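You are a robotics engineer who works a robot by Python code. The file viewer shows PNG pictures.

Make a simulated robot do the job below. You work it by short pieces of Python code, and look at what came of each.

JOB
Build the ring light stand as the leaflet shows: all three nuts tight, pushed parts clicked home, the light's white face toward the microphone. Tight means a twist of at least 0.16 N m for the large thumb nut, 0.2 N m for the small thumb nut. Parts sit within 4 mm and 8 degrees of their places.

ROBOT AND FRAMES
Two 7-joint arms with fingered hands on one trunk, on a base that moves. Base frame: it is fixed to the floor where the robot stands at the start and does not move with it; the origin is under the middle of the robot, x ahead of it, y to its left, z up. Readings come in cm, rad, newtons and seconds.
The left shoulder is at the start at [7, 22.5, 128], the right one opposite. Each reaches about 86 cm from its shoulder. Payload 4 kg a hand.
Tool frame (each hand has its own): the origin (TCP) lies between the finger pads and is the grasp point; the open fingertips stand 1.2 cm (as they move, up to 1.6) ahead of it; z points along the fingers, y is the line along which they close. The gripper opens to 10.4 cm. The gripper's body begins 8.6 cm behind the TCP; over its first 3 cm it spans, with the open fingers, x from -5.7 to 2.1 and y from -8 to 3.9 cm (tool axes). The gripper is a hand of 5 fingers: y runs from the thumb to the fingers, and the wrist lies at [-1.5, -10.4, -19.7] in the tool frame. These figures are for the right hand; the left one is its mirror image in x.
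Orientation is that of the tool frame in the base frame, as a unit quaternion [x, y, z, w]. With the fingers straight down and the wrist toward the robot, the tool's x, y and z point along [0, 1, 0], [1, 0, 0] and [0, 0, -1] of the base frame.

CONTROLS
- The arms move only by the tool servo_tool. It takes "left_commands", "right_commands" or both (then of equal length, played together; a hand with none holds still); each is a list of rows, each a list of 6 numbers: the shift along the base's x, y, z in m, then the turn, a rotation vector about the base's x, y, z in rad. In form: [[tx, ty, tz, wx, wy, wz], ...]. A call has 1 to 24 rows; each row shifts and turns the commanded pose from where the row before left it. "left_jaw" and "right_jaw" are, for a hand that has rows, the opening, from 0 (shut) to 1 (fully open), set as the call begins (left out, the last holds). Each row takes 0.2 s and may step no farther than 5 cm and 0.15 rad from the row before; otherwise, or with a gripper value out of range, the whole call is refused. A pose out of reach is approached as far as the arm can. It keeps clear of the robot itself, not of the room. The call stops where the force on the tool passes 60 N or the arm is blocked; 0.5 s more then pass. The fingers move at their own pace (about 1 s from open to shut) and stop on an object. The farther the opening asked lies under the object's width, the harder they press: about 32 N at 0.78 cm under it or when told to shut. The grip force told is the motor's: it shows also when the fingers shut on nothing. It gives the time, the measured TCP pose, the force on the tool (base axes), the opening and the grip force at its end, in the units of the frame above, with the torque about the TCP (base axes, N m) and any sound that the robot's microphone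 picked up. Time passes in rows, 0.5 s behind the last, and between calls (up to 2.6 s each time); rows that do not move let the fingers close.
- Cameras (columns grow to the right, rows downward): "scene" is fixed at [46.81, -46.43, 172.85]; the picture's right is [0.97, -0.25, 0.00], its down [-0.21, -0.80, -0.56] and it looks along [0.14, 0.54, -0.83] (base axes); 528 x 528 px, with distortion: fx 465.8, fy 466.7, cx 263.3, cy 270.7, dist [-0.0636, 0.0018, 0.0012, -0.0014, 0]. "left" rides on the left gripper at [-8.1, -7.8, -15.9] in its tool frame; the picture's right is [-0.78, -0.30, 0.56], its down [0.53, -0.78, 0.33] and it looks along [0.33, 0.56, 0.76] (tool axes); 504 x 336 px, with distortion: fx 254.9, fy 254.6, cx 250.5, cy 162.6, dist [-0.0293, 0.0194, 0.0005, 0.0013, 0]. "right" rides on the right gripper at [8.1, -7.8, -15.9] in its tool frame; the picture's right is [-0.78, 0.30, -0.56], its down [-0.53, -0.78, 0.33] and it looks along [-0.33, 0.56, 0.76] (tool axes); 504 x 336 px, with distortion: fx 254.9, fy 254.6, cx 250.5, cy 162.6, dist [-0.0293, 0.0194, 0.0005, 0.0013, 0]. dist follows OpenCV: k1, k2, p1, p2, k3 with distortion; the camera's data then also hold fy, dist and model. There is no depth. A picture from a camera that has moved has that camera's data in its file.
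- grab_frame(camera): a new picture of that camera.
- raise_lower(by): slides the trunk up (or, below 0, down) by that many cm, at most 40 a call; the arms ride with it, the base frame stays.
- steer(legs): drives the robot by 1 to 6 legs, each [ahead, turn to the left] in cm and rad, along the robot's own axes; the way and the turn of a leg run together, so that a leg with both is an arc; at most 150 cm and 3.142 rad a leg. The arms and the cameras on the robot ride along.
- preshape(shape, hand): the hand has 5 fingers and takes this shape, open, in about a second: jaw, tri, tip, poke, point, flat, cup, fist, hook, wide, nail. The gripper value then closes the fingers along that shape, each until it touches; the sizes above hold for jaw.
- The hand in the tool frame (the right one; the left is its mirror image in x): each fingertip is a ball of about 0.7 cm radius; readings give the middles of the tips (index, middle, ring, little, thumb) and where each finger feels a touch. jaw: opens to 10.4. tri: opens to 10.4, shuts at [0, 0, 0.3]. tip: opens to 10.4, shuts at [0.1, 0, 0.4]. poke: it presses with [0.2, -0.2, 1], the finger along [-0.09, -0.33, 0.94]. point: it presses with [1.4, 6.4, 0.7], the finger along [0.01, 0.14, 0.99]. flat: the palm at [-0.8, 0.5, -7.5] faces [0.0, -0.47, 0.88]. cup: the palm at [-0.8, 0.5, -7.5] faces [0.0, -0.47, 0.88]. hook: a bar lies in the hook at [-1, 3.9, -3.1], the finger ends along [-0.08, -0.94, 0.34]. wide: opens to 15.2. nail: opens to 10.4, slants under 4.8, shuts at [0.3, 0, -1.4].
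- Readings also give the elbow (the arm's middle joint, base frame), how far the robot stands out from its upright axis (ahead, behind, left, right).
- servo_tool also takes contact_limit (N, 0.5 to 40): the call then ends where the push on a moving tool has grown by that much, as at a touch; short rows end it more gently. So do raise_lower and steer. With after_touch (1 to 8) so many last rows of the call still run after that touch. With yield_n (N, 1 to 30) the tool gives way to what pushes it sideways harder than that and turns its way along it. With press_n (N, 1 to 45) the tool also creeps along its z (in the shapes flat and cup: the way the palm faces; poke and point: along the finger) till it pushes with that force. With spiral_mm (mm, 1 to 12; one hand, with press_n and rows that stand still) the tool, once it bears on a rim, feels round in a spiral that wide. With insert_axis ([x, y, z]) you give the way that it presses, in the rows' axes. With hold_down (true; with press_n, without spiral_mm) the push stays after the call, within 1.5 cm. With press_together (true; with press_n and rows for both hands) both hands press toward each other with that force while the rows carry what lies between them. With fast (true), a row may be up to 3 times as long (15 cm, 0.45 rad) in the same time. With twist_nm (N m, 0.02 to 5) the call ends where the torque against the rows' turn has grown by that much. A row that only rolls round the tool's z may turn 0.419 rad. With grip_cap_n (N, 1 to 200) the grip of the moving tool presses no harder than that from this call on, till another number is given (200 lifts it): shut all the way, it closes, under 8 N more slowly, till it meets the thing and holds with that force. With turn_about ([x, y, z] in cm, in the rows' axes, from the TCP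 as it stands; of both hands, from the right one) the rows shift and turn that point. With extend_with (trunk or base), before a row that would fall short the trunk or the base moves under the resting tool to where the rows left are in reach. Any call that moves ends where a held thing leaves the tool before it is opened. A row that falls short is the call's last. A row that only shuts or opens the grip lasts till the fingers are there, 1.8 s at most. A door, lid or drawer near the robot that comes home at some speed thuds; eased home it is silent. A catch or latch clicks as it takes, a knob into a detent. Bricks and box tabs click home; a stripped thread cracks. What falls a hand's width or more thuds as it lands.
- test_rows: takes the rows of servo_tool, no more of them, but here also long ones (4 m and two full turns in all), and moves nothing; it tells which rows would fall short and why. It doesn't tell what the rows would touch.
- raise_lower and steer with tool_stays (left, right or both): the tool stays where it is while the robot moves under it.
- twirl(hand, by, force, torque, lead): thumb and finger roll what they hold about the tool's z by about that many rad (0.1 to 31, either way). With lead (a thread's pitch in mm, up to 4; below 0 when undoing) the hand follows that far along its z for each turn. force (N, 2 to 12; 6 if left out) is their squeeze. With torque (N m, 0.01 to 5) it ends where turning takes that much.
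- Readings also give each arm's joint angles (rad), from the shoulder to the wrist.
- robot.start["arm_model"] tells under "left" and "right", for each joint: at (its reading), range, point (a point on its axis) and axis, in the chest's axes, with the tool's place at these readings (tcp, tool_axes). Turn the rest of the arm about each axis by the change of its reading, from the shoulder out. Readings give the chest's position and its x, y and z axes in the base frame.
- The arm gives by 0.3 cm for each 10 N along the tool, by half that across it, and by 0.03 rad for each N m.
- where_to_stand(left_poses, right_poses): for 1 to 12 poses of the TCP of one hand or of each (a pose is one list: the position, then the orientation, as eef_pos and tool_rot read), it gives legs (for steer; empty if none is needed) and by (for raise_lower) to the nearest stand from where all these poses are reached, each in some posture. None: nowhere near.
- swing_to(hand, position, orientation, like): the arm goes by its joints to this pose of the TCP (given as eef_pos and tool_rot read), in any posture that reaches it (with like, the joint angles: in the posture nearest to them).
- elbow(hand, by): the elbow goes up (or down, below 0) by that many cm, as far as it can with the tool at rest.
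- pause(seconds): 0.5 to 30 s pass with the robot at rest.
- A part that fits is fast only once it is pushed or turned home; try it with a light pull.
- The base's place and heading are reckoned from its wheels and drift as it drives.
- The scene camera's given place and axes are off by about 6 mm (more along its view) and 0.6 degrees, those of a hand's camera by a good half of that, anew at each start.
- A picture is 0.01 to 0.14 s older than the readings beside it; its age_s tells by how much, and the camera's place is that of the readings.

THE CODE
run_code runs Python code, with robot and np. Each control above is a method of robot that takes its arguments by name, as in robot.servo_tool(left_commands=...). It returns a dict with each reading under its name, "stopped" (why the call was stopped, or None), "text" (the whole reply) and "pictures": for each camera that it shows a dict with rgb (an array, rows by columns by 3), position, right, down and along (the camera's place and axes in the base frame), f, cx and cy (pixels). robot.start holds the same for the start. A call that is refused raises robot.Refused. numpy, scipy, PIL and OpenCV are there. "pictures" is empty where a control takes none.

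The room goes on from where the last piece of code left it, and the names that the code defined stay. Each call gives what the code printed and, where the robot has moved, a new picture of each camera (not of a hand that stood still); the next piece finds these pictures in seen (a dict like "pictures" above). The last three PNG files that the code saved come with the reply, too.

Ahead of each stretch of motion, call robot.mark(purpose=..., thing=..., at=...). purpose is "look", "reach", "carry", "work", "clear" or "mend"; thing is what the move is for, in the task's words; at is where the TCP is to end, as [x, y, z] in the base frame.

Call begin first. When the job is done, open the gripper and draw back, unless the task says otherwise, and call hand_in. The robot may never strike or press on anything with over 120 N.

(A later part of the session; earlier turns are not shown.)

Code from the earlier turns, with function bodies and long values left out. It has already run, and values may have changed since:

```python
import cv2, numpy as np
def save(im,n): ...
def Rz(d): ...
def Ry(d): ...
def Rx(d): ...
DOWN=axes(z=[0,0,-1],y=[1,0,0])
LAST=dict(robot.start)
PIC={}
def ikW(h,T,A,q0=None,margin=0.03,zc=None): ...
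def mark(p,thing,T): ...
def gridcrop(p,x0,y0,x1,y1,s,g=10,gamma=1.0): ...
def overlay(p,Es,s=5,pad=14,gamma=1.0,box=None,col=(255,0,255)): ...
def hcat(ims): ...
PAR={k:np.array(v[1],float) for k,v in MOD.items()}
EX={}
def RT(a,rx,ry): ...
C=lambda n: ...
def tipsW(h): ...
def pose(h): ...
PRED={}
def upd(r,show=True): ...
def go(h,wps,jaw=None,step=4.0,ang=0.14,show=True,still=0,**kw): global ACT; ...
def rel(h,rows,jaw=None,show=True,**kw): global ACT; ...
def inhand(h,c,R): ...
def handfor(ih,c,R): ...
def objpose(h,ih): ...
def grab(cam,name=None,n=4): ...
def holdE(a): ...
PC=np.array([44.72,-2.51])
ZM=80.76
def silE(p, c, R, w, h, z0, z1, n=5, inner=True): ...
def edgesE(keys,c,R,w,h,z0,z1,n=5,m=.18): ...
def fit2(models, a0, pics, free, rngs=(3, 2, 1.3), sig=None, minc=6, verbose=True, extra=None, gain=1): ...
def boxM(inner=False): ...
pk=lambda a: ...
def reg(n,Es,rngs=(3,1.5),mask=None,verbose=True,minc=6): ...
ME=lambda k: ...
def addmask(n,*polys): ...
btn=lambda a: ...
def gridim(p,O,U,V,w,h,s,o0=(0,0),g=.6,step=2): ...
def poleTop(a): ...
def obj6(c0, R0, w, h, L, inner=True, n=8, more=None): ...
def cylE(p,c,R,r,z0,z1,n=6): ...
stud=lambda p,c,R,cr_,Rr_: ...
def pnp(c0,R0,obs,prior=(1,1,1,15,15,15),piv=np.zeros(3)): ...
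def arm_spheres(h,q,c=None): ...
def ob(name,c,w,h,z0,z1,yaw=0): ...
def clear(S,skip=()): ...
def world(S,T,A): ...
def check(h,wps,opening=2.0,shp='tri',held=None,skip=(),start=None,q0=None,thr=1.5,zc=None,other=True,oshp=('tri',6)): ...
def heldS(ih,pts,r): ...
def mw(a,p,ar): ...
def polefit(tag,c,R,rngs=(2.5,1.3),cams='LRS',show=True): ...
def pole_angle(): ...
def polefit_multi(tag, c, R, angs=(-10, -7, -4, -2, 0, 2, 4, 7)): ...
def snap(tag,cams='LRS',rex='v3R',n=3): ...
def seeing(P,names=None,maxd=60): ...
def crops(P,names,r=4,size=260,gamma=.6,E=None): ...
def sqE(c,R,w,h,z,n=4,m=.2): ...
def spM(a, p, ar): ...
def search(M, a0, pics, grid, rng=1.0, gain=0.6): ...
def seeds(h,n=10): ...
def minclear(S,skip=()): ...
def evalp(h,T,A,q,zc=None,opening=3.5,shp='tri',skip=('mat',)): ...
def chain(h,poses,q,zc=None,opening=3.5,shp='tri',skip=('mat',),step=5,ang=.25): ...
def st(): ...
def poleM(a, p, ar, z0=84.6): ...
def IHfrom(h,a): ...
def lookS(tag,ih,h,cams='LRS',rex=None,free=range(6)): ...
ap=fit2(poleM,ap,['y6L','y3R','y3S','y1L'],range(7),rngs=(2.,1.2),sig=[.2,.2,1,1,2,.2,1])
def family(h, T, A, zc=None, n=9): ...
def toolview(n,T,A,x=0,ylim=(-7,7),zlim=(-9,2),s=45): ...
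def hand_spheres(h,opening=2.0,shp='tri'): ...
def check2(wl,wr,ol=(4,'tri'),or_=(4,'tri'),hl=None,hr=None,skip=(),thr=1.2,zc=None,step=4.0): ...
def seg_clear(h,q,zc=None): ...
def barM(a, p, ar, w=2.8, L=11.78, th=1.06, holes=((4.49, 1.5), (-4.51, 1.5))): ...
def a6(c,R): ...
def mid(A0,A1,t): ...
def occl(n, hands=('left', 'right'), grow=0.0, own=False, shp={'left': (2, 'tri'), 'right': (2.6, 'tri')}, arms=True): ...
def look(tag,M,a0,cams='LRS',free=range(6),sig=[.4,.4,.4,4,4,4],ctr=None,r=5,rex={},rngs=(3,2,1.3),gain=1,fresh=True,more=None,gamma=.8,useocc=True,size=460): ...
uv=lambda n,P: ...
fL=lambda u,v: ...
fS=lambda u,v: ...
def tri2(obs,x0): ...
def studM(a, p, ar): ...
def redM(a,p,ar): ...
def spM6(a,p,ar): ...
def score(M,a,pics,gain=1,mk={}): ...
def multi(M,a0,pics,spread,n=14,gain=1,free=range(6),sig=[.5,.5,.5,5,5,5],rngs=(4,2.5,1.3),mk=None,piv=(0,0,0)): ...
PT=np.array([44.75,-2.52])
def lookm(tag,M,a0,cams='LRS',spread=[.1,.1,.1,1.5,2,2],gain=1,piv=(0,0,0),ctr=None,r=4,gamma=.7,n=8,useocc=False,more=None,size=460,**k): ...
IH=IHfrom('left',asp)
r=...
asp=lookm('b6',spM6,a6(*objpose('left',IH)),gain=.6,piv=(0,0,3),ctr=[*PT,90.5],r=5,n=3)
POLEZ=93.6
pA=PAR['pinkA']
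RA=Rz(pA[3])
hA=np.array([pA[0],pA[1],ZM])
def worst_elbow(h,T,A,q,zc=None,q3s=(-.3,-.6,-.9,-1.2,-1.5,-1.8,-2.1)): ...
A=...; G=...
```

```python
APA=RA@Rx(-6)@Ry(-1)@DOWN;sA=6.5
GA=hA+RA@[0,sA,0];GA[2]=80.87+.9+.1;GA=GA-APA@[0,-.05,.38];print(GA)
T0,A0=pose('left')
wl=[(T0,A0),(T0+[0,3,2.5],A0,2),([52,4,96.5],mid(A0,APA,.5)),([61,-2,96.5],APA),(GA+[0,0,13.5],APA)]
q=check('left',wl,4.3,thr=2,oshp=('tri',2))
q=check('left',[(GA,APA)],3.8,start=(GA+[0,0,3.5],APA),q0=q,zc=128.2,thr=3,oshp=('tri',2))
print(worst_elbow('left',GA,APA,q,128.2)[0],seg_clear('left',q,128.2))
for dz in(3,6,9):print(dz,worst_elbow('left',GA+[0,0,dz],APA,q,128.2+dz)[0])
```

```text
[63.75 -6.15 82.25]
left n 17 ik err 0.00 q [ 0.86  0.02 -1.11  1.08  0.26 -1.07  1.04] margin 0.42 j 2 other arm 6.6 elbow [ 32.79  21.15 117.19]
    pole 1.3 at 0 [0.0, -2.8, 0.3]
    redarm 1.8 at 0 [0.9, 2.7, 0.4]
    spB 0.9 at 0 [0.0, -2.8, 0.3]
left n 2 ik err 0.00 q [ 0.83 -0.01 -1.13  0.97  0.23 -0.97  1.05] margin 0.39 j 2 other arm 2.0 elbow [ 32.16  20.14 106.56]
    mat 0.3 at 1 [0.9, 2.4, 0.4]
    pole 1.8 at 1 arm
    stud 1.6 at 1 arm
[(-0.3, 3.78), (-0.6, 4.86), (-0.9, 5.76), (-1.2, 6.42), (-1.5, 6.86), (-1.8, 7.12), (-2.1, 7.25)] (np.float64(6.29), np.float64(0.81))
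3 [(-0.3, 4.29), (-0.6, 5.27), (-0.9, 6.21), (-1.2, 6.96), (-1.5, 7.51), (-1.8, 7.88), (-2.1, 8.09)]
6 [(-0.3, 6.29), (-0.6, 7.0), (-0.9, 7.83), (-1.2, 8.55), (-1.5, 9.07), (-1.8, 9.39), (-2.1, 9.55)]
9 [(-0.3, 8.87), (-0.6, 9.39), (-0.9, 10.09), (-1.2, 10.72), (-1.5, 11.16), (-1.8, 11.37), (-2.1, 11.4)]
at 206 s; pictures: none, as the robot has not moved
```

```python
mark('clear','spacer',wl[1][0])
r=go('left',wl[:2],jaw=.40,show=False)
mark('reach','pink arm',GA+[0,0,3.5])
r=go('left',wl[2:],jaw=.365)
ACT={'left','right'};PRED['left']=(pose('left')[0]+[0,0,-10],pose('left')[1])
r=robot.raise_lower(by=-10,tool_stays='right');upd(r)
print(seg_clear('left',np.array(LAST['left_joint angles'])),tipsW('left'))
snap('c1',rex=None,n=3)
for n in('c1L','c1R'):reg(n,st(),rngs=(3,1.5,1.2),mask=occl(n))
save(hcat([overlay(C('c1L'),st(),2.4,box=(120,100,400,336)),overlay(C('c1R'),st(),2.4,box=(120,80,400,316))]),'a.png')
```

```text
t 210.7 stopped: None | chest z 138.15
  left [63.79 -6.21 95.7 ] y [ 1.   -0.03  0.02] z [ 0.01 -0.11 -0.99] F [-0.7  -0.17  0.6 ] M [-0.01  0.05 -0.03] w 3.78 g 0.1 
    q [ 0.86  0.01 -1.11  1.07  0.26 -1.06  1.04]
  > right_touch: [[0.86, 0.87, 0.43], [-0.83, 0.81, 0.48], -, -, [-0.02, -1.4, 0.28]]
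  > left joints allow a turn about the tool's z of: [1.396, -0.698]
t 212.9 stopped: None | chest z 128.39
  left [63.77 -6.29 85.67] y [ 1.   -0.03  0.02] z [ 0.01 -0.11 -0.99] F [ 0.33  0.62 -0.1 ] M [0.   0.01 0.01] w 3.78 g 0.1 
    q [ 0.85  0.01 -1.11  1.07  0.25 -1.06  1.04]
  right [ 47.37 -14.67 100.01] y [1.   0.01 0.  ] z [-0.01  0.64 -0.77] F [ 0.31 -0.32 -1.1 ] M [-0.01  0.    0.  ] w 1.68 g 9.9 
    q [ 1.03  1.2  -1.46  2.17  0.73 -0.51  1.52]
  > right_touch: [[0.88, 0.84, 0.39], [-0.77, 0.89, 0.38], -, -, [0.04, -1.33, 0.29]]
(np.float64(6.83), np.float64(0.83)) [[66.29 -7.27 85.46]
 [66.4  -5.66 85.19]
 [63.02 -3.15 90.94]
 [62.98 -2.07 91.44]
 [61.06 -6.21 85.29]]
reg c1L [-0.01 -0.14 -0.03 -0.11 -0.02  0.13] 48 0.23
reg c1R [-0.    0.1   0.07 -0.11  0.06 -0.09] 98 0.11
at 213 s; pictures: scene, left, a.png
```

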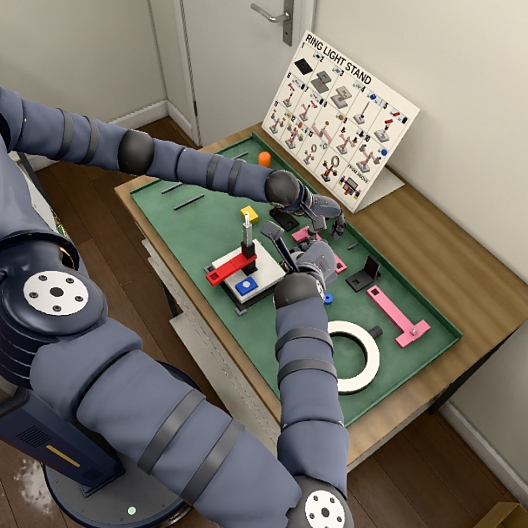

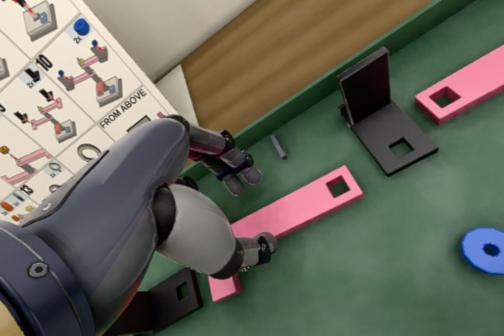

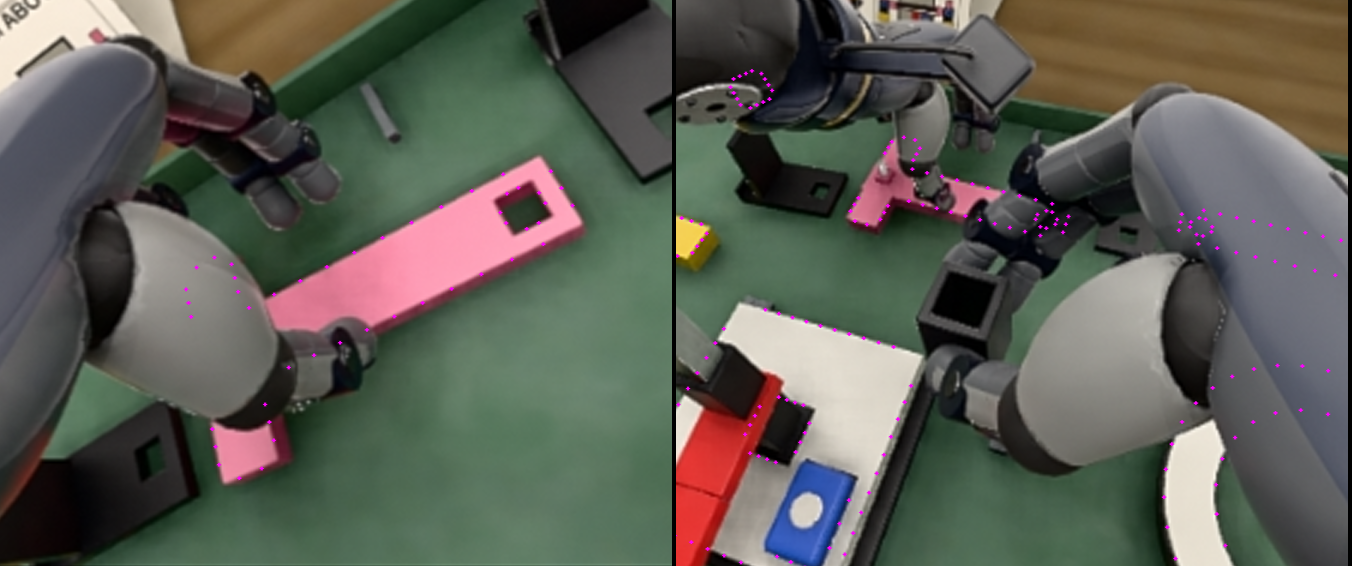

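```python
T,A=pose('left');mark('reach','pink arm',T+[0,0,-3.4])
r=rel('left',[[0,0,-1.3],[0,0,-1.3]],show=False)
r=rel('left',[[0,0,-.2]]*4+[[0,0,-.1]]*2+[[0,0,.06]],contact_limit=1.8,after_touch=1)
print(tipsW('left'))
r=rel('left',[[0,0,0]],jaw=0.0,grip_cap_n=15)
print(tipsW('left'),seg_clear('left',np.array(LAST['left_joint angles'])))
def pinkM(a,p,ar,th=1.1):
    # origin: lower mouth of the pole hole; the arm runs along +y
    R=RT(*a[3:6]);Rr=RT(*ar[3:6]);c=a[:3];E=[]
    def box(cy,w,L,keep):
        k=[kk for kk in silE(p,ar[:3]+Rr@[0,cy,0],Rr,w,L,0,th,inner=True) if keep(kk)]
        return [edgesE([kk],c+R@[0,cy,0],R,w,L,0,th,n=(14 if kk[0]==1 and L>5 else 3 if kk[0]<2 else 2),m=(.04 if kk[0]==1 and L>5 else .22)) for kk in k]
    E+=box(4.95,2.84,12.7,lambda k:k[0]==1 or (k[0]==0 and k[1]==0) or (k[0]==2 and k[2]==0))
    for sx in(-1,1):
        cc=np.array([sx*2.82,12.52,0]);k=[kk for kk in silE(p,ar[:3]+Rr@cc,Rr,2.8,2.43,0,th,inner=True) if kk[0]==0 or kk[1]==(sx>0)]
        E+=[edgesE([kk],c+R@cc,R,2.8,2.43,0,th,n=(3 if kk[0]<2 else 2),m=.25) for kk in k]
    E.append(sqE(c,R,1.45,1.45,th,3,.25));return np.vstack(E)
STATIC=['whiteF','pinkB','yel2','yel1','ring']
snap('c2',rex='c1R',n=3);EX['c2L']=EX['c1L']
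apk=lookm('c2',pinkM,np.r_[hA[:2],80.7,pA[3],0,0],ctr=hA+[0,6,1],r=9,n=4,useocc=True,more=lambda p:[])
```

```text
t 215.8 stopped: stopped in row 7 (left hand): the force on the tool changed by as much as was asked; the commanded pose now lies on the row's line, as far along as the tool got | chest z 128.38
  left [63.72 -6.45 81.98] y [ 1.   -0.03  0.02] z [ 0.01 -0.11 -0.99] F [ 0.41 -0.04 -0.1 ] M [-0.02  0.04 -0.03] w 3.78 g 0.1 
    q [ 0.82 -0.02 -1.12  0.95  0.22 -0.96  1.05]
  > left_touch: [-, -, -, -, [0.63, -2.88, 1.19]]
  > right_touch: [[0.93, 0.81, 0.45], [-0.93, 0.88, 0.52], -, -, [0.02, -1.33, 0.33]]
  > left joints allow a turn about the tool's z of: [1.222, -0.524]
  > stopped in row 7 (left hand): the force on the tool changed by as much as was asked; the commanded pose now lies on the row's line, as far along as the tool got
[[66.25 -7.42 81.77]
 [66.35 -5.81 81.49]
 [62.97 -3.3  87.25]
 [62.93 -2.22 87.74]
 [61.02 -6.38 81.6 ]]
t 217.3 stopped: None | chest z 128.39
  left [63.71 -6.42 81.99] y [ 1.   -0.03  0.02] z [ 0.01 -0.11 -0.99] F [-0.47  0.17  0.7 ] M [0.04 0.02 0.06] w 2.26 g 14.9 
    q [ 0.82 -0.02 -1.12  0.96  0.22 -0.96  1.05]
  > left_mean force: [0.02, 0.22, 0.15]
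  > left_touch: [[-0.87, 1.29, 0.4], [0.82, 1.41, 0.29], -, -, [0.07, -1.5, 0.31]]
  > right_mean force: [0.15, 0.03, -0.23]
  > right_touch: [[0.95, 0.97, 0.4], [-0.93, 0.91, 0.58], -, -, [-0.04, -1.37, 0.28]]
  > left joints allow a turn about the tool's z of: [1.222, -0.524]
[[65.41 -7.45 81.74]
 [65.5  -5.74 81.55]
 [62.94 -3.32 87.67]
 [62.92 -2.04 88.28]
 [61.77 -6.37 81.6 ]] (np.float64(6.2), np.float64(0.81))
pred [ 63.49 -12.68  80.7   -1.89   0.     0.  ]
75.9 [ 63.35 -12.75  80.62  -2.13   1.58   0.38]
74.7 [ 63.36 -12.76  80.61  -2.23   1.43   0.07]
74.5 [ 63.36 -12.76  80.61  -2.24   1.4    0.03]
58.9 [ 63.36 -12.76  80.68  -4.41   1.51  -2.74]
at 217 s; pictures: scene, left, a.png
```

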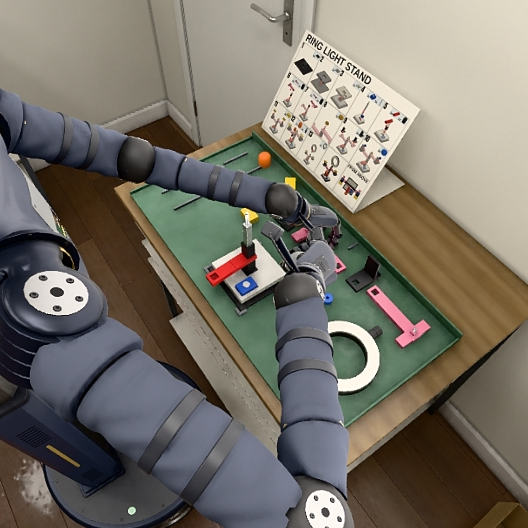

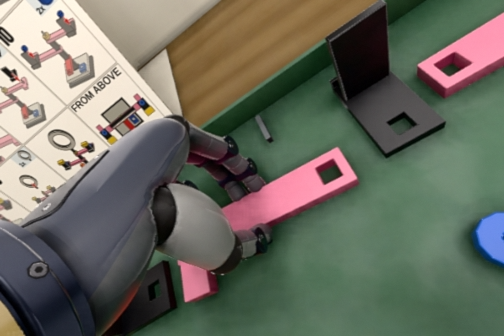

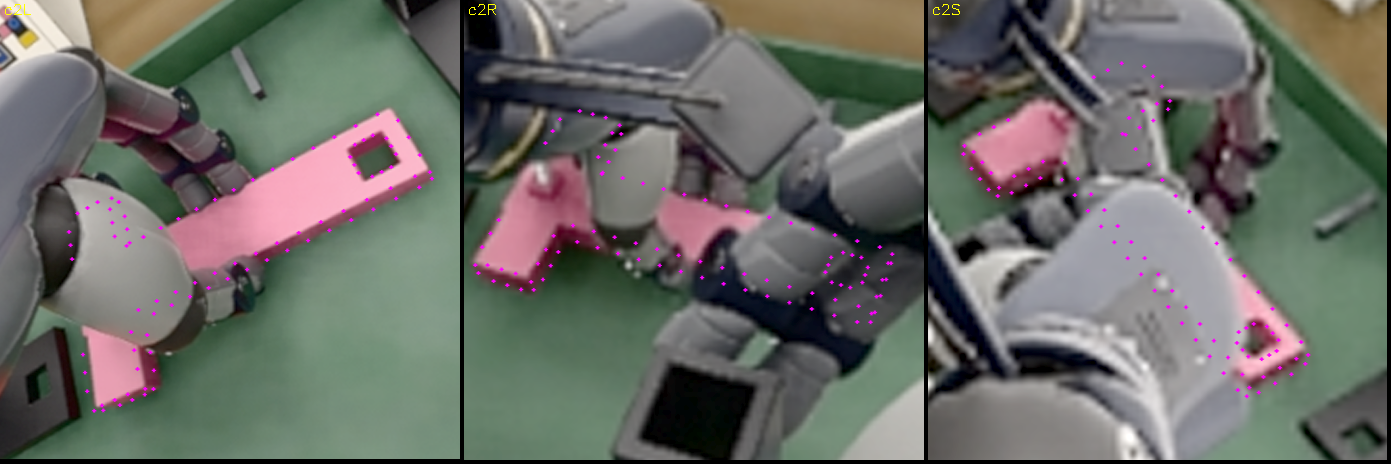

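```python
IH=inhand('left',np.array([63.36,-12.76,80.7]),Rz(-2.1))
hl=heldS(IH,[(x,y,.5) for x in(-.9,.9) for y in(-.9,2,4,6,8,10)]+[(x,12.5,.5) for x in(-3.5,-2,0,2,3.5)],.7)
Tp,Ap=handfor(IH,[*PT,103.7],Rz(.6));print(Tp)
mark('carry','pink arm',Tp)
r=rel('left',[[0,0,.3],[0,0,.6],[0,0,.9]],show=False)
ACT={'left','right'};PRED['left']=(pose('left')[0]+[0,0,10],pose('left')[1])
r=robot.raise_lower(by=10,tool_stays='right');upd(r)
wl=[([60,-1,100],Ap),([52,3.5,105.6],Ap),(Tp+[0,0,.3],Ap),(Tp,Ap)]
q=check('left',wl,2.6,held=hl,oshp=('tri',2),thr=2)
check('left',[(handfor(IH,[*PT,93.2],Rz(.6))[0],Ap)],2.6,start=(Tp,Ap),q0=q,oshp=('tri',2),thr=2.5)
grab('left','c3L',3)
apk=multi(pinkM,a6(*objpose('left',IH)),['c3L'],[.1,.1,.1,1,2,2],n=4,piv=(0,6.4,0),sig=[.2,.2,.2,3,3,3]);print(a6(*objpose('left',IH)))
```

```text
[ 44.8    3.83 104.99]
t 220.7 stopped: None | chest z 138.29
  left [63.73 -6.37 93.76] y [ 1.   -0.03  0.02] z [ 0.01 -0.11 -0.99] F [ 1.53 -0.77 -0.8 ] M [-0.02  0.02  0.04] w 2.23 g 14.8 
    q [ 0.84 -0.   -1.11  1.02  0.23 -1.01  1.04]
  right [ 47.38 -14.69  99.98] y [ 1.    0.01 -0.  ] z [-0.01  0.64 -0.77] F [-0.6   0.11 -0.6 ] M [ 0.02  0.   -0.01] w 1.67 g 9.4 
    q [ 0.78  1.09 -1.43  1.97  0.42 -0.36  1.64]
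  > left_touch: [[-0.87, 1.31, 0.39], [0.8, 1.29, 0.27], -, -, [0.01, -1.52, 0.27]]
  > right_touch: [[0.88, 0.87, 0.37], [-0.88, 0.77, 0.43], -, -, [-0.07, -1.24, 0.31]]
left n 16 ik err 0.00 q [ 0.62  0.47 -1.09  2.16  0.2  -1.66  1.25] margin 0.34 j 6 other arm 6.5 elbow [ 25.77  35.5  114.26]
    stud 0.9 at 15 [-7.1, -1.1, 1.6]
left n 6 ik err 0.00 q [ 0.49  0.48 -1.18  1.95  0.04 -1.37  1.31] margin 0.38 j 4 other arm 11.5 elbow [ 22.22  35.97 112.16]
50.6 [ 63.44 -12.62  92.31  -2.5    0.11   0.67]
50.6 [ 63.44 -12.62  92.32  -2.53   0.03   0.73]
50.5 [ 63.45 -12.62  92.3   -2.47   0.17   0.68]
50.5 [ 63.43 -12.62  92.33  -2.55  -0.03   0.8 ]
[ 63.38 -12.72  92.47  -2.12  -0.05  -0.03]
at 221 s; pictures: scene, left
```

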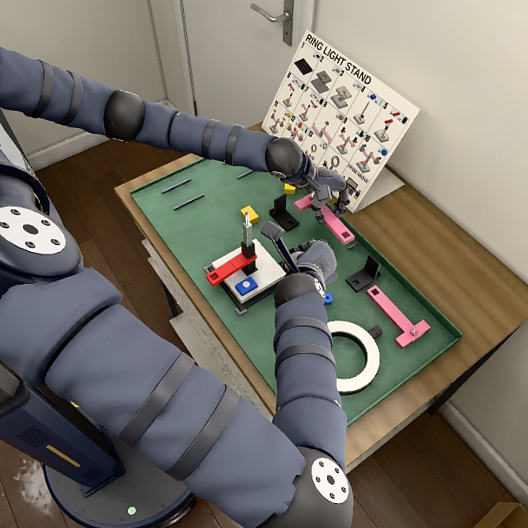

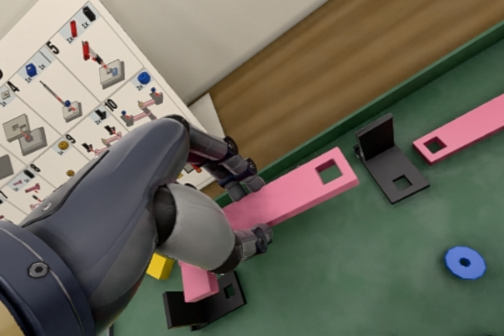

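```python
r=go('left',wl,step=3)
STATIC=['whiteF','pinkB','yel2','yel1','ring']
def snapreg(tag,cams='LRS',rex={},extra=None):
    snap(tag,cams,rex=None,n=3)
    for k in cams:
        if k in rex:EX[tag+k]=EX[rex[k]]
        elif k!='S':reg(tag+k,st()+([poleM(ap,C(tag+k),ap,z0=POLEZ)] if POLEZ<98 else [])+(extra(C(tag+k)) if extra else []),rngs=(3,1.5,1.2),mask=occl(tag+k))
snapreg('c4')
apk=lookm('c4',pinkM,a6(*objpose('left',IH)),ctr=[*PT,102.5],r=5,n=6,useocc=True,piv=(0,6.4,0))
```

```text
t 223.6 stopped: None | chest z 138.39
  left [ 44.83   3.79 105.01] y [1.   0.02 0.02] z [ 0.02 -0.11 -0.99] F [ 0.06 -0.13 -1.5 ] M [ 0.02 -0.01 -0.01] w 2.23 g 15.6 
    q [ 0.62  0.46 -1.08  2.16  0.2  -1.66  1.24]
  > left_touch: [[-0.89, 1.31, 0.44], [0.88, 1.28, 0.32], -, -, [0.04, -1.52, 0.33]]
  > right_touch: [[0.84, 0.89, 0.32], [-0.87, 0.76, 0.36], -, -, [0.06, -1.31, 0.28]]
  > left joints allow a turn about the tool's z of: [4.363, -0.524]
reg c4L [-0.05 -0.    0.03  0.17 -0.19 -0.09] 139 0.2
reg c4R [-0.03  0.12  0.02 -0.08 -0.05 -0.08] 192 0.16
pred [ 44.77  -2.57 103.71   0.55   0.08  -0.02]
123.6 [ 44.78  -2.43 103.9   -0.4   -0.88   0.3 ]
123.6 [ 44.78  -2.43 103.9   -0.4   -0.88   0.29]
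111.6 [ 44.88  -2.42 103.67   0.12   0.26   0.23]
105.6 [ 45.    -2.41 103.39   0.69   1.88  -0.4 ]
at 224 s; pictures: scene, left, a.png
```

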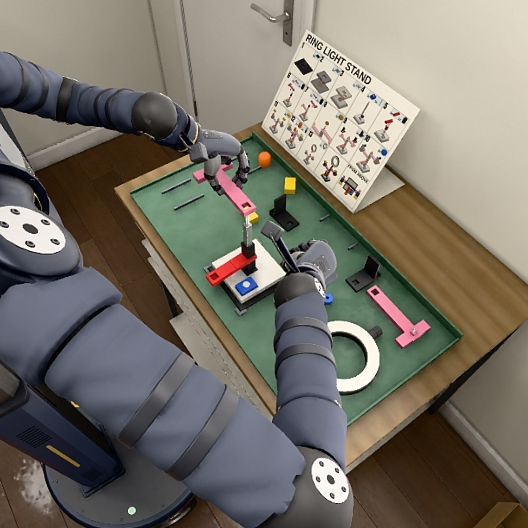

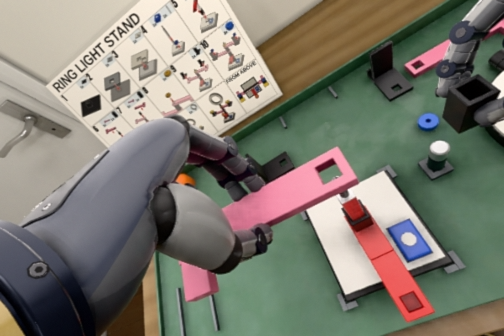

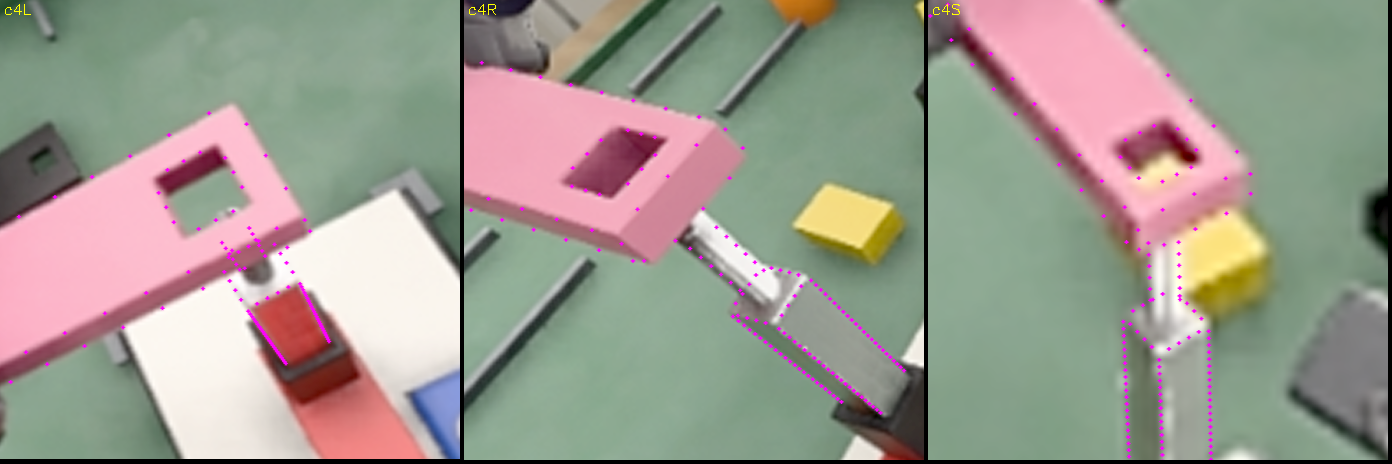

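```python
IH=IHfrom('left',apk);PT=np.array([44.73,-2.51])
T1,A1=handfor(IH,[*PT,100.05],Rz(.6))
mark('carry','pink arm',handfor(IH,[*PC,93.3],Rz(.6))[0])
r=go('left',[(T1+[0,0,3.1],A1),(T1,A1,1.1)])
snapreg('c5',rex={'R':'c4R'})
apk=lookm('c5',pinkM,a6(*objpose('left',IH)),ctr=[*PT,100.5],r=3.5,n=6,useocc=True,piv=(0,6.4,0))
s=fit2(studM,[*PT,.39,101.3,102.6,94,97.5],['c5L','c5R','c5S'],[0,1,2],rngs=(2,1.3),sig=[.3,.3,.1])
```

```text
t 224.7 stopped: None | chest z 138.39
  left [ 44.64   3.72 101.26] y [1.   0.03 0.02] z [ 0.03 -0.09 -1.  ] F [-0.4   0.36 -1.3 ] M [-0.03  0.    0.01] w 2.23 g 15.1 
    q [ 0.56  0.46 -1.13  2.1   0.12 -1.58  1.26]
  > left_touch: [[-0.92, 1.35, 0.36], [0.83, 1.33, 0.32], -, -, [0.05, -1.53, 0.34]]
  > right_touch: [[0.96, 0.86, 0.47], [-0.88, 0.82, 0.4], -, -, [-0.01, -1.3, 0.33]]
  > left joints allow a turn about the tool's z of: [4.363, -0.698]
reg c5L [-0.16  0.03  0.07  0.17  0.   -0.21] 123 0.25
pred [ 44.69  -2.48 100.05   0.51   0.03   0.04]
135.2 [44.53 -2.41 99.93  0.51  0.3  -0.  ]
135.2 [44.53 -2.41 99.93  0.52  0.3   0.01]
135.1 [44.53 -2.41 99.93  0.53  0.3   0.02]
135.1 [44.53 -2.41 99.93  0.5   0.3  -0.01]
fit [ 44.76  -2.54   0.39 101.3  102.6   94.    97.5 ] n [31, 30, 31] med [0.43, 0.17, 0.21]
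at 225 s; pictures: scene, left, a.png
```

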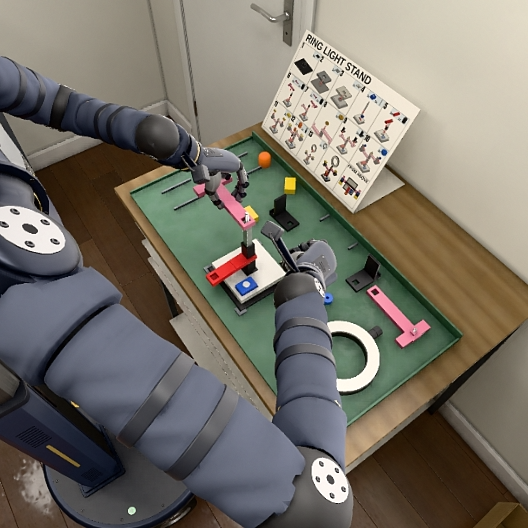

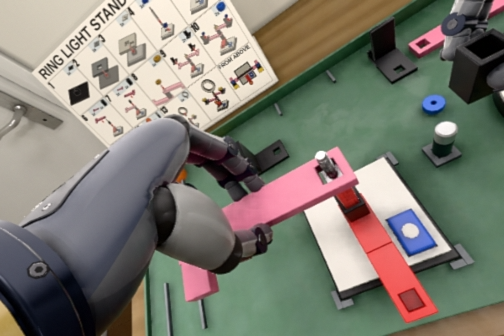

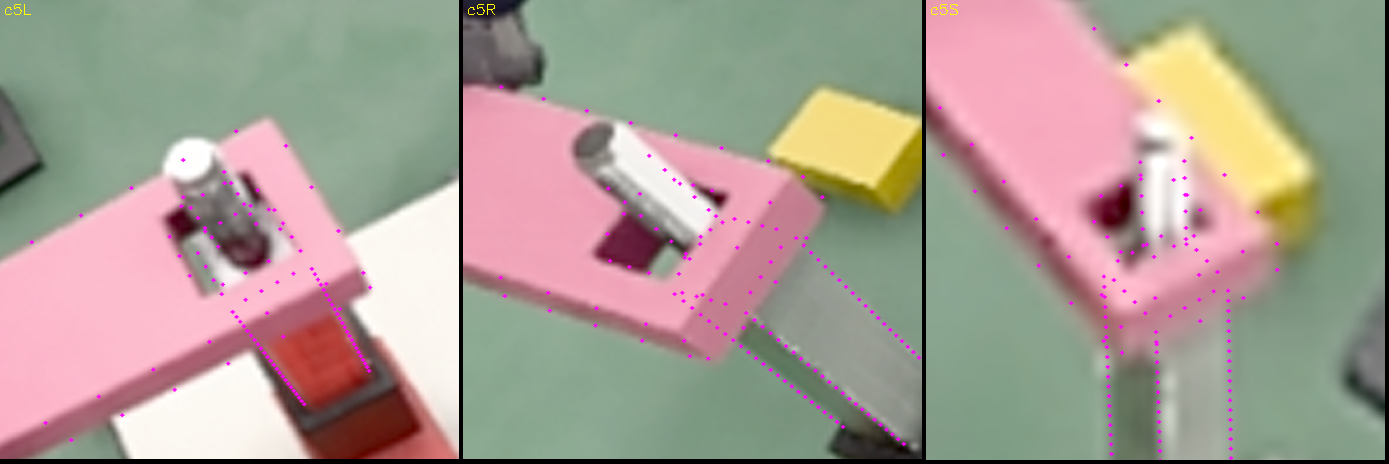

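```python
IH=IHfrom('left',apk)
r=rel('left',[[.14,-.08,0],[.07,-.03,-.03]]+[[0,0,-.2]]*5,contact_limit=2.5)
snapreg('c6',rex={'R':'c4R'})
apk=lookm('c6',pinkM,a6(*objpose('left',IH)),ctr=[*PT,99.8],r=3.5,n=6,useocc=True,piv=(0,6.4,0),spread=[.1,.1,.1,1,3,1.5])
```

```text
t 226.8 stopped: None | chest z 138.35
  left [ 44.84   3.67 100.28] y [1.   0.03 0.02] z [ 0.03 -0.09 -1.  ] F [-1.36  0.07  0.3 ] M [-0.07  0.02 -0.05] w 2.21 g 15.1 
    q [ 0.55  0.46 -1.13  2.07  0.1  -1.55  1.26]
  > left_touch: [[-0.9, 1.33, 0.41], [0.78, 1.34, 0.37], -, -, [-0.06, -1.48, 0.32]]
  > right_touch: [[0.85, 0.91, 0.34], [-0.87, 0.73, 0.4], -, -, [-0.06, -1.32, 0.29]]
  > left joints allow a turn about the tool's z of: [4.363, -0.698]
reg c6L [-0.07  0.02  0.01  0.11 -0.11 -0.11] 129 0.24
pred [44.72 -2.47 98.96  0.42  0.27 -0.01]
91.0 [44.96 -2.51 99.02  1.47 -0.19  0.76]
91.0 [44.95 -2.51 99.03  1.45 -0.21  0.66]
90.7 [44.96 -2.5  99.02  1.5  -0.13  0.82]
60.9 [ 44.96  -2.32  98.65   0.     2.12 -10.56]
at 227 s; pictures: scene, left, a.png
```

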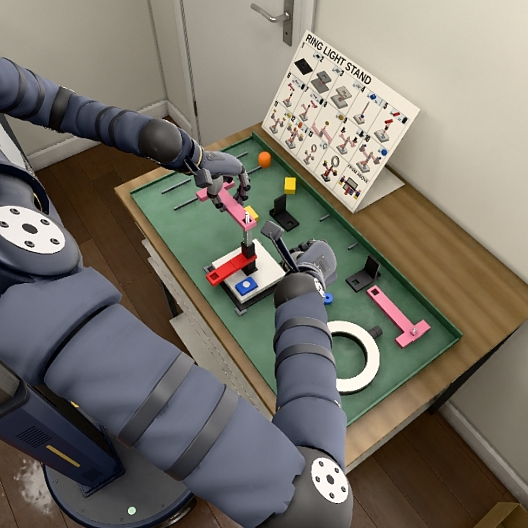

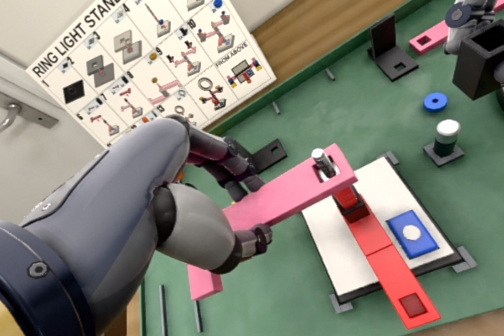

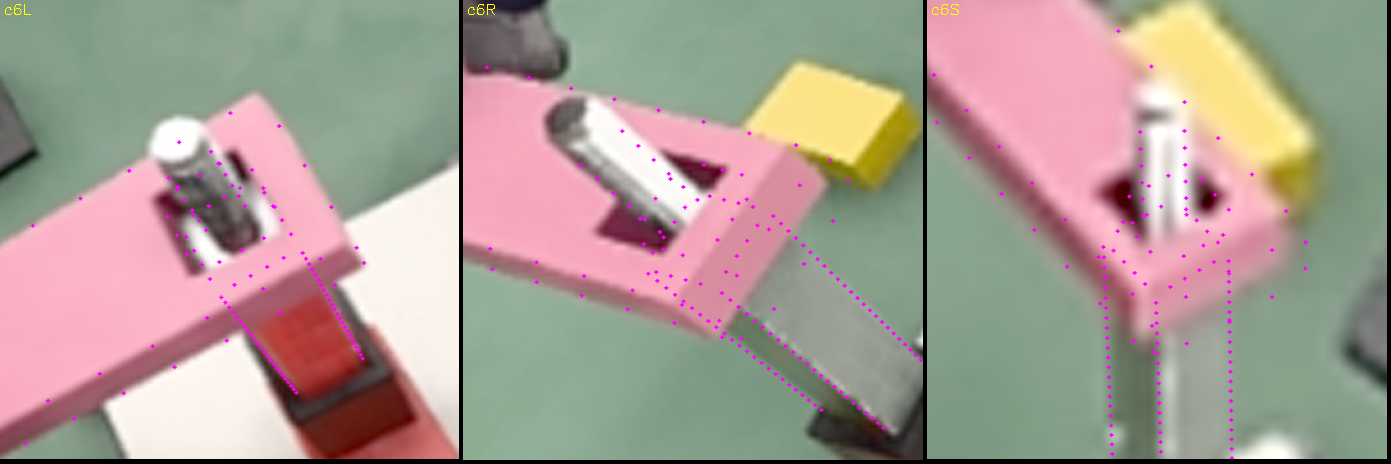

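```python
a0=a6(*objpose('left',IH));a0[2]=99.6;a0[4]=-5.5
apk=lookm('c6',pinkM,a0,ctr=[*PT,99.8],r=3,n=8,useocc=True,piv=(0,6.4,0),spread=[.1,.1,.1,1,2,2])
s=fit2(studM,[*PT,.39,101.0,102.6,94,97.5],['c6L','c6R','c6S'],[0,1,2],rngs=(2,1.3),sig=[.3,.3,.1])
save(hcat([gridcrop(PIC['c6L'],295,135,365,205,9.5,gamma=.9),gridcrop(PIC['c6R'],45,160,125,240,8.3,gamma=.9)]),'b.png')
```

```text
pred [44.72 -2.47 99.6   0.42 -5.5  -0.01]
140.8 [44.77 -2.55 99.56 -0.14 -5.54  0.35]
140.8 [44.77 -2.55 99.56 -0.14 -5.54  0.35]
140.8 [44.77 -2.55 99.56 -0.14 -5.54  0.36]
140.8 [44.77 -2.55 99.56 -0.14 -5.53  0.36]
fit [ 44.76  -2.6    0.4  101.   102.6   94.    97.5 ] n [29, 30, 31] med [0.52, 0.1, 0.32]
at 227 s; pictures: a.png, b.png
```

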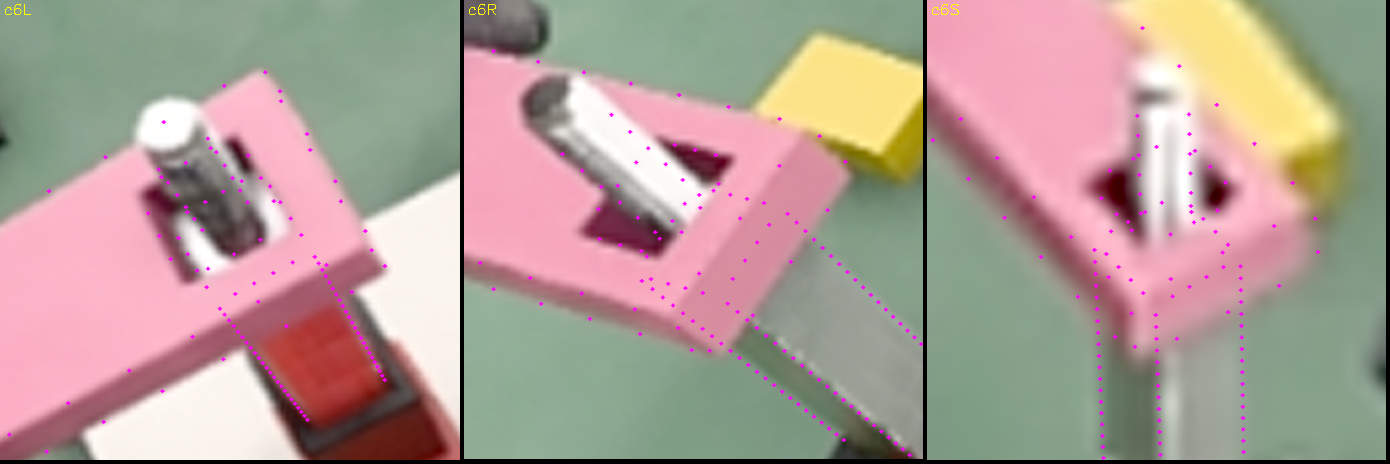

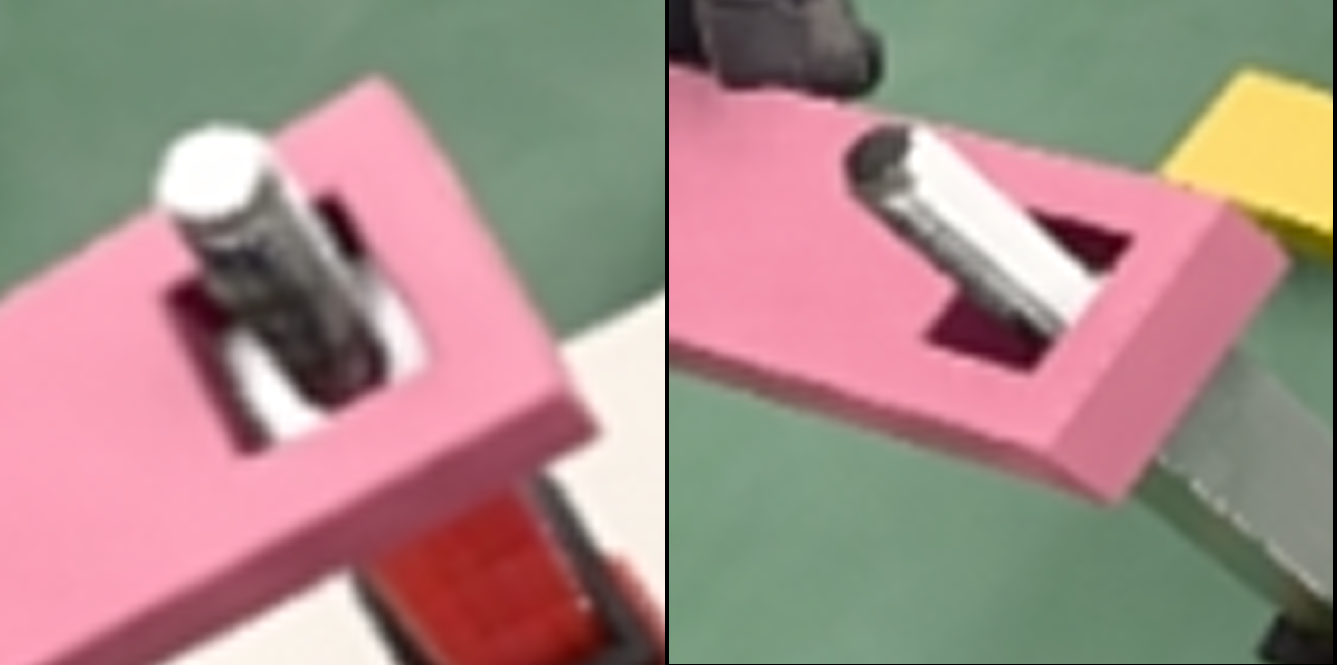

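```python
IH=IHfrom('left',apk);T,A=pose('left');hv=apk[:3]-T
w=np.radians([5.5,0,.5])/3
r=rel('left',[[-.01,-.03,-.02,*w]]*3+[[0,0,-.15]]*3,turn_about=hv)
snapreg('c7',rex={'R':'c4R'})
apk=lookm('c7',pinkM,a6(*objpose('left',IH)),ctr=[*PT,99.8],r=3,n=10,useocc=True,piv=(0,6.4,0),spread=[.1,.1,.1,1,3,1.5])
```

```text
t 228.2 stopped: None | chest z 138.35
  left [ 44.66   3.66 100.52] y [1.   0.04 0.03] z [ 0.03  0.01 -1.  ] F [-0.86  1.16  0.4 ] M [-0.04  0.    0.  ] w 2.19 g 14.9 
    q [ 0.6   0.41 -1.18  2.04  0.07 -1.67  1.25]
  > left_touch: [[-0.89, 1.34, 0.4], [0.82, 1.28, 0.48], -, -, [0.02, -1.46, 0.33]]
  > right_touch: [[0.87, 0.89, 0.42], [-0.86, 0.85, 0.38], -, -, [0.07, -1.3, 0.28]]
  > left joints allow a turn about the tool's z of: [4.363, -0.524]
reg c7L [-0.04 -0.1  -0.06  0.22 -0.11 -0.16] 124 0.26
pred [44.68 -2.46 99.2   0.6   0.    0.17]
124.3 [44.8  -2.55 98.86  1.12  1.56  0.08]
123.4 [44.8  -2.55 98.86  1.12  1.55  0.08]
123.4 [44.8  -2.55 98.86  1.12  1.55  0.09]
123.4 [44.8  -2.55 98.86  1.12  1.55  0.08]
at 228 s; pictures: scene, left, a.png
```

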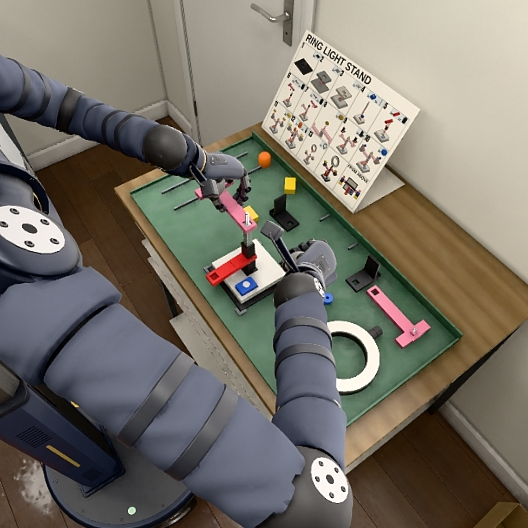

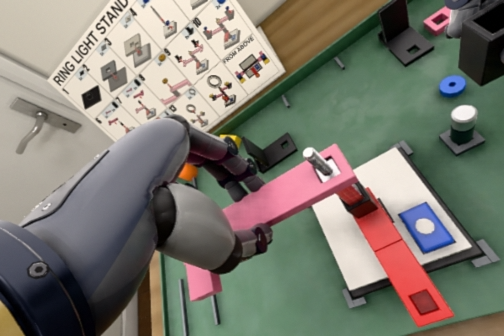

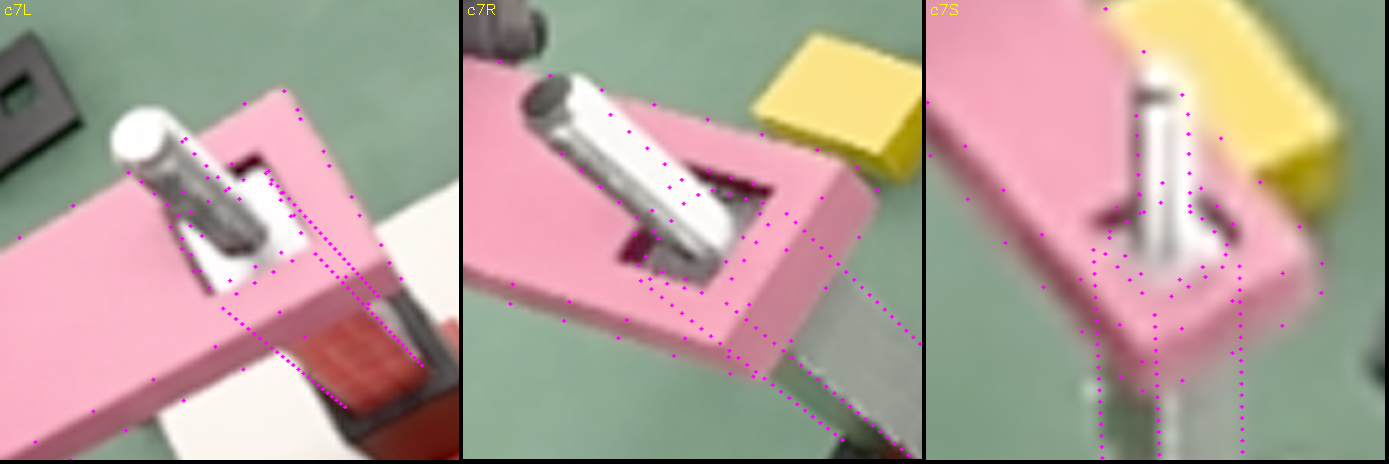

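```python
IH=IHfrom('left',apk);print(pose('left')[0])
r=rel('left',[[0,0,-.3]]+[[0,0,-.5]]*10+[[0,0,-.2],[0,0,-.1]],yield_n=1.5,contact_limit=6)
snapreg('c8',rex={'R':'c4R'})
apk=lookm('c8',pinkM,a6(*objpose('left',IH)),r=5,n=10,useocc=True,piv=(0,6.4,0),spread=[.1,.1,.1,1,3,1.5])
```

```text
[ 44.66   3.66 100.52]
t 229.5 stopped: stopped in row 4 (left hand): the force on the tool changed by as much as was asked; the commanded pose now lies on the row's line, as far along as the tool got | chest z 138.44
  left [44.77  3.63 99.51] y [1.   0.04 0.03] z [ 0.03  0.01 -1.  ] F [-1.32  0.48  1.3 ] M [-0.01  0.04  0.  ] w 2.25 g 14.9 
    q [ 0.58  0.41 -1.19  2.03  0.05 -1.65  1.25]
  > left_touch: [[-0.91, 1.3, 0.33], [0.82, 1.28, 0.35], -, -, [0.15, -1.51, 0.28]]
  > right_touch: [[0.81, 0.88, 0.4], [-0.95, 0.86, 0.41], -, -, [0.05, -1.29, 0.28]]
  > left joints allow a turn about the tool's z of: [4.363, -0.524]
  > stopped in row 4 (left hand): the force on the tool changed by as much as was asked; the commanded pose now lies on the row's line, as far along as the tool got
reg c8L [-0.19 -0.07 -0.    0.16 -0.16 -0.15] 129 0.19
pred [44.91 -2.58 97.84  1.12  1.65  0.14]
116.0 [45.06 -2.57 98.16  3.51 -1.34 -0.49]
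115.0 [45.06 -2.57 98.16  3.49 -1.33 -0.45]
114.9 [45.06 -2.57 98.17  3.49 -1.43 -0.49]
113.9 [45.04 -2.57 98.16  3.57 -1.16  0.14]
at 229 s; pictures: scene, left, a.png
```

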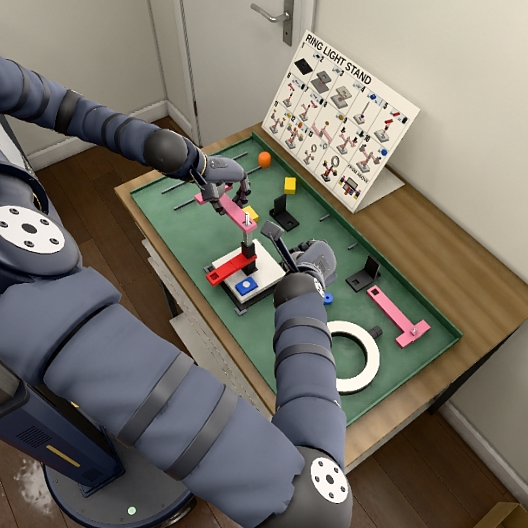

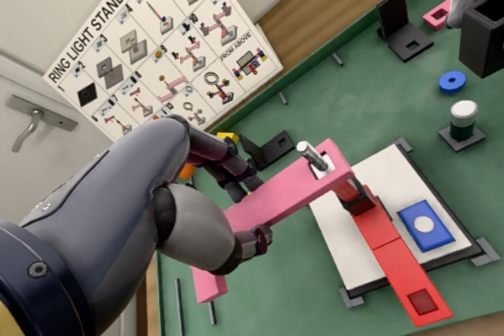

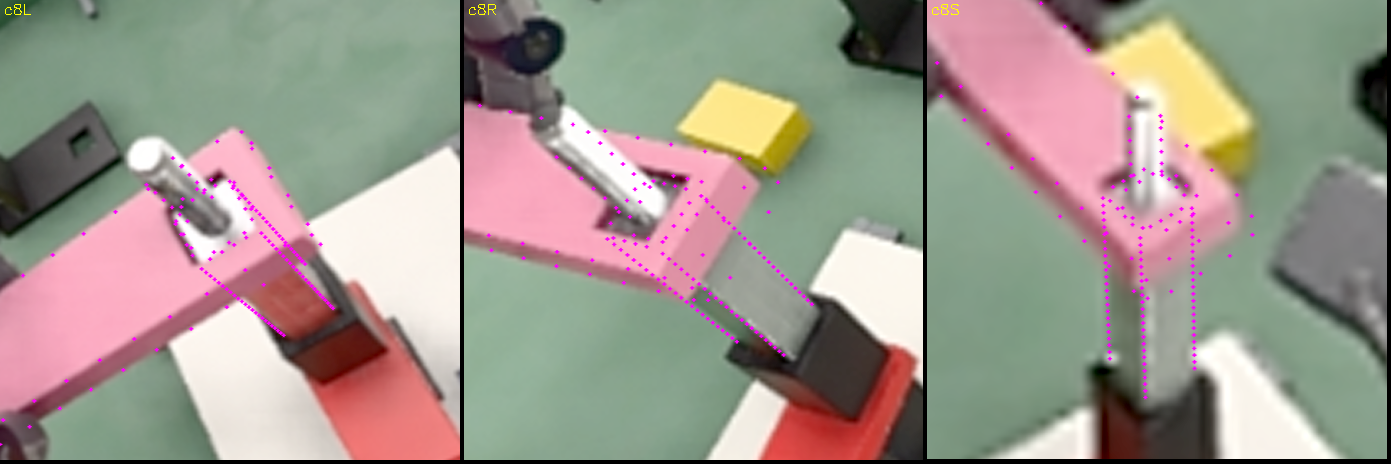

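```python
a0=np.array([44.76,-2.55,98.75,1,-5.5,0])
apk=lookm('c8',pinkM,a0,ctr=[*PT,99.6],r=2.5,n=10,useocc=True,piv=(0,0,0),spread=[.08,.08,.15,1.5,2,1.5])
save(hcat([gridcrop(PIC['c8L'],290,130,360,200,9.5,gamma=1),gridcrop(PIC['c8R'],45,160,125,240,8.3,gamma=1)]),'b.png')
```

```text
pred [44.76 -2.55 98.75  1.   -5.5   0.  ]
121.4 [44.81 -2.59 98.79  2.3  -4.36 -0.84]
121.4 [44.81 -2.59 98.79  2.3  -4.36 -0.84]
121.4 [44.81 -2.59 98.79  2.31 -4.36 -0.82]
121.4 [44.81 -2.59 98.79  2.31 -4.36 -0.83]
at 229 s; pictures: a.png, b.png
```

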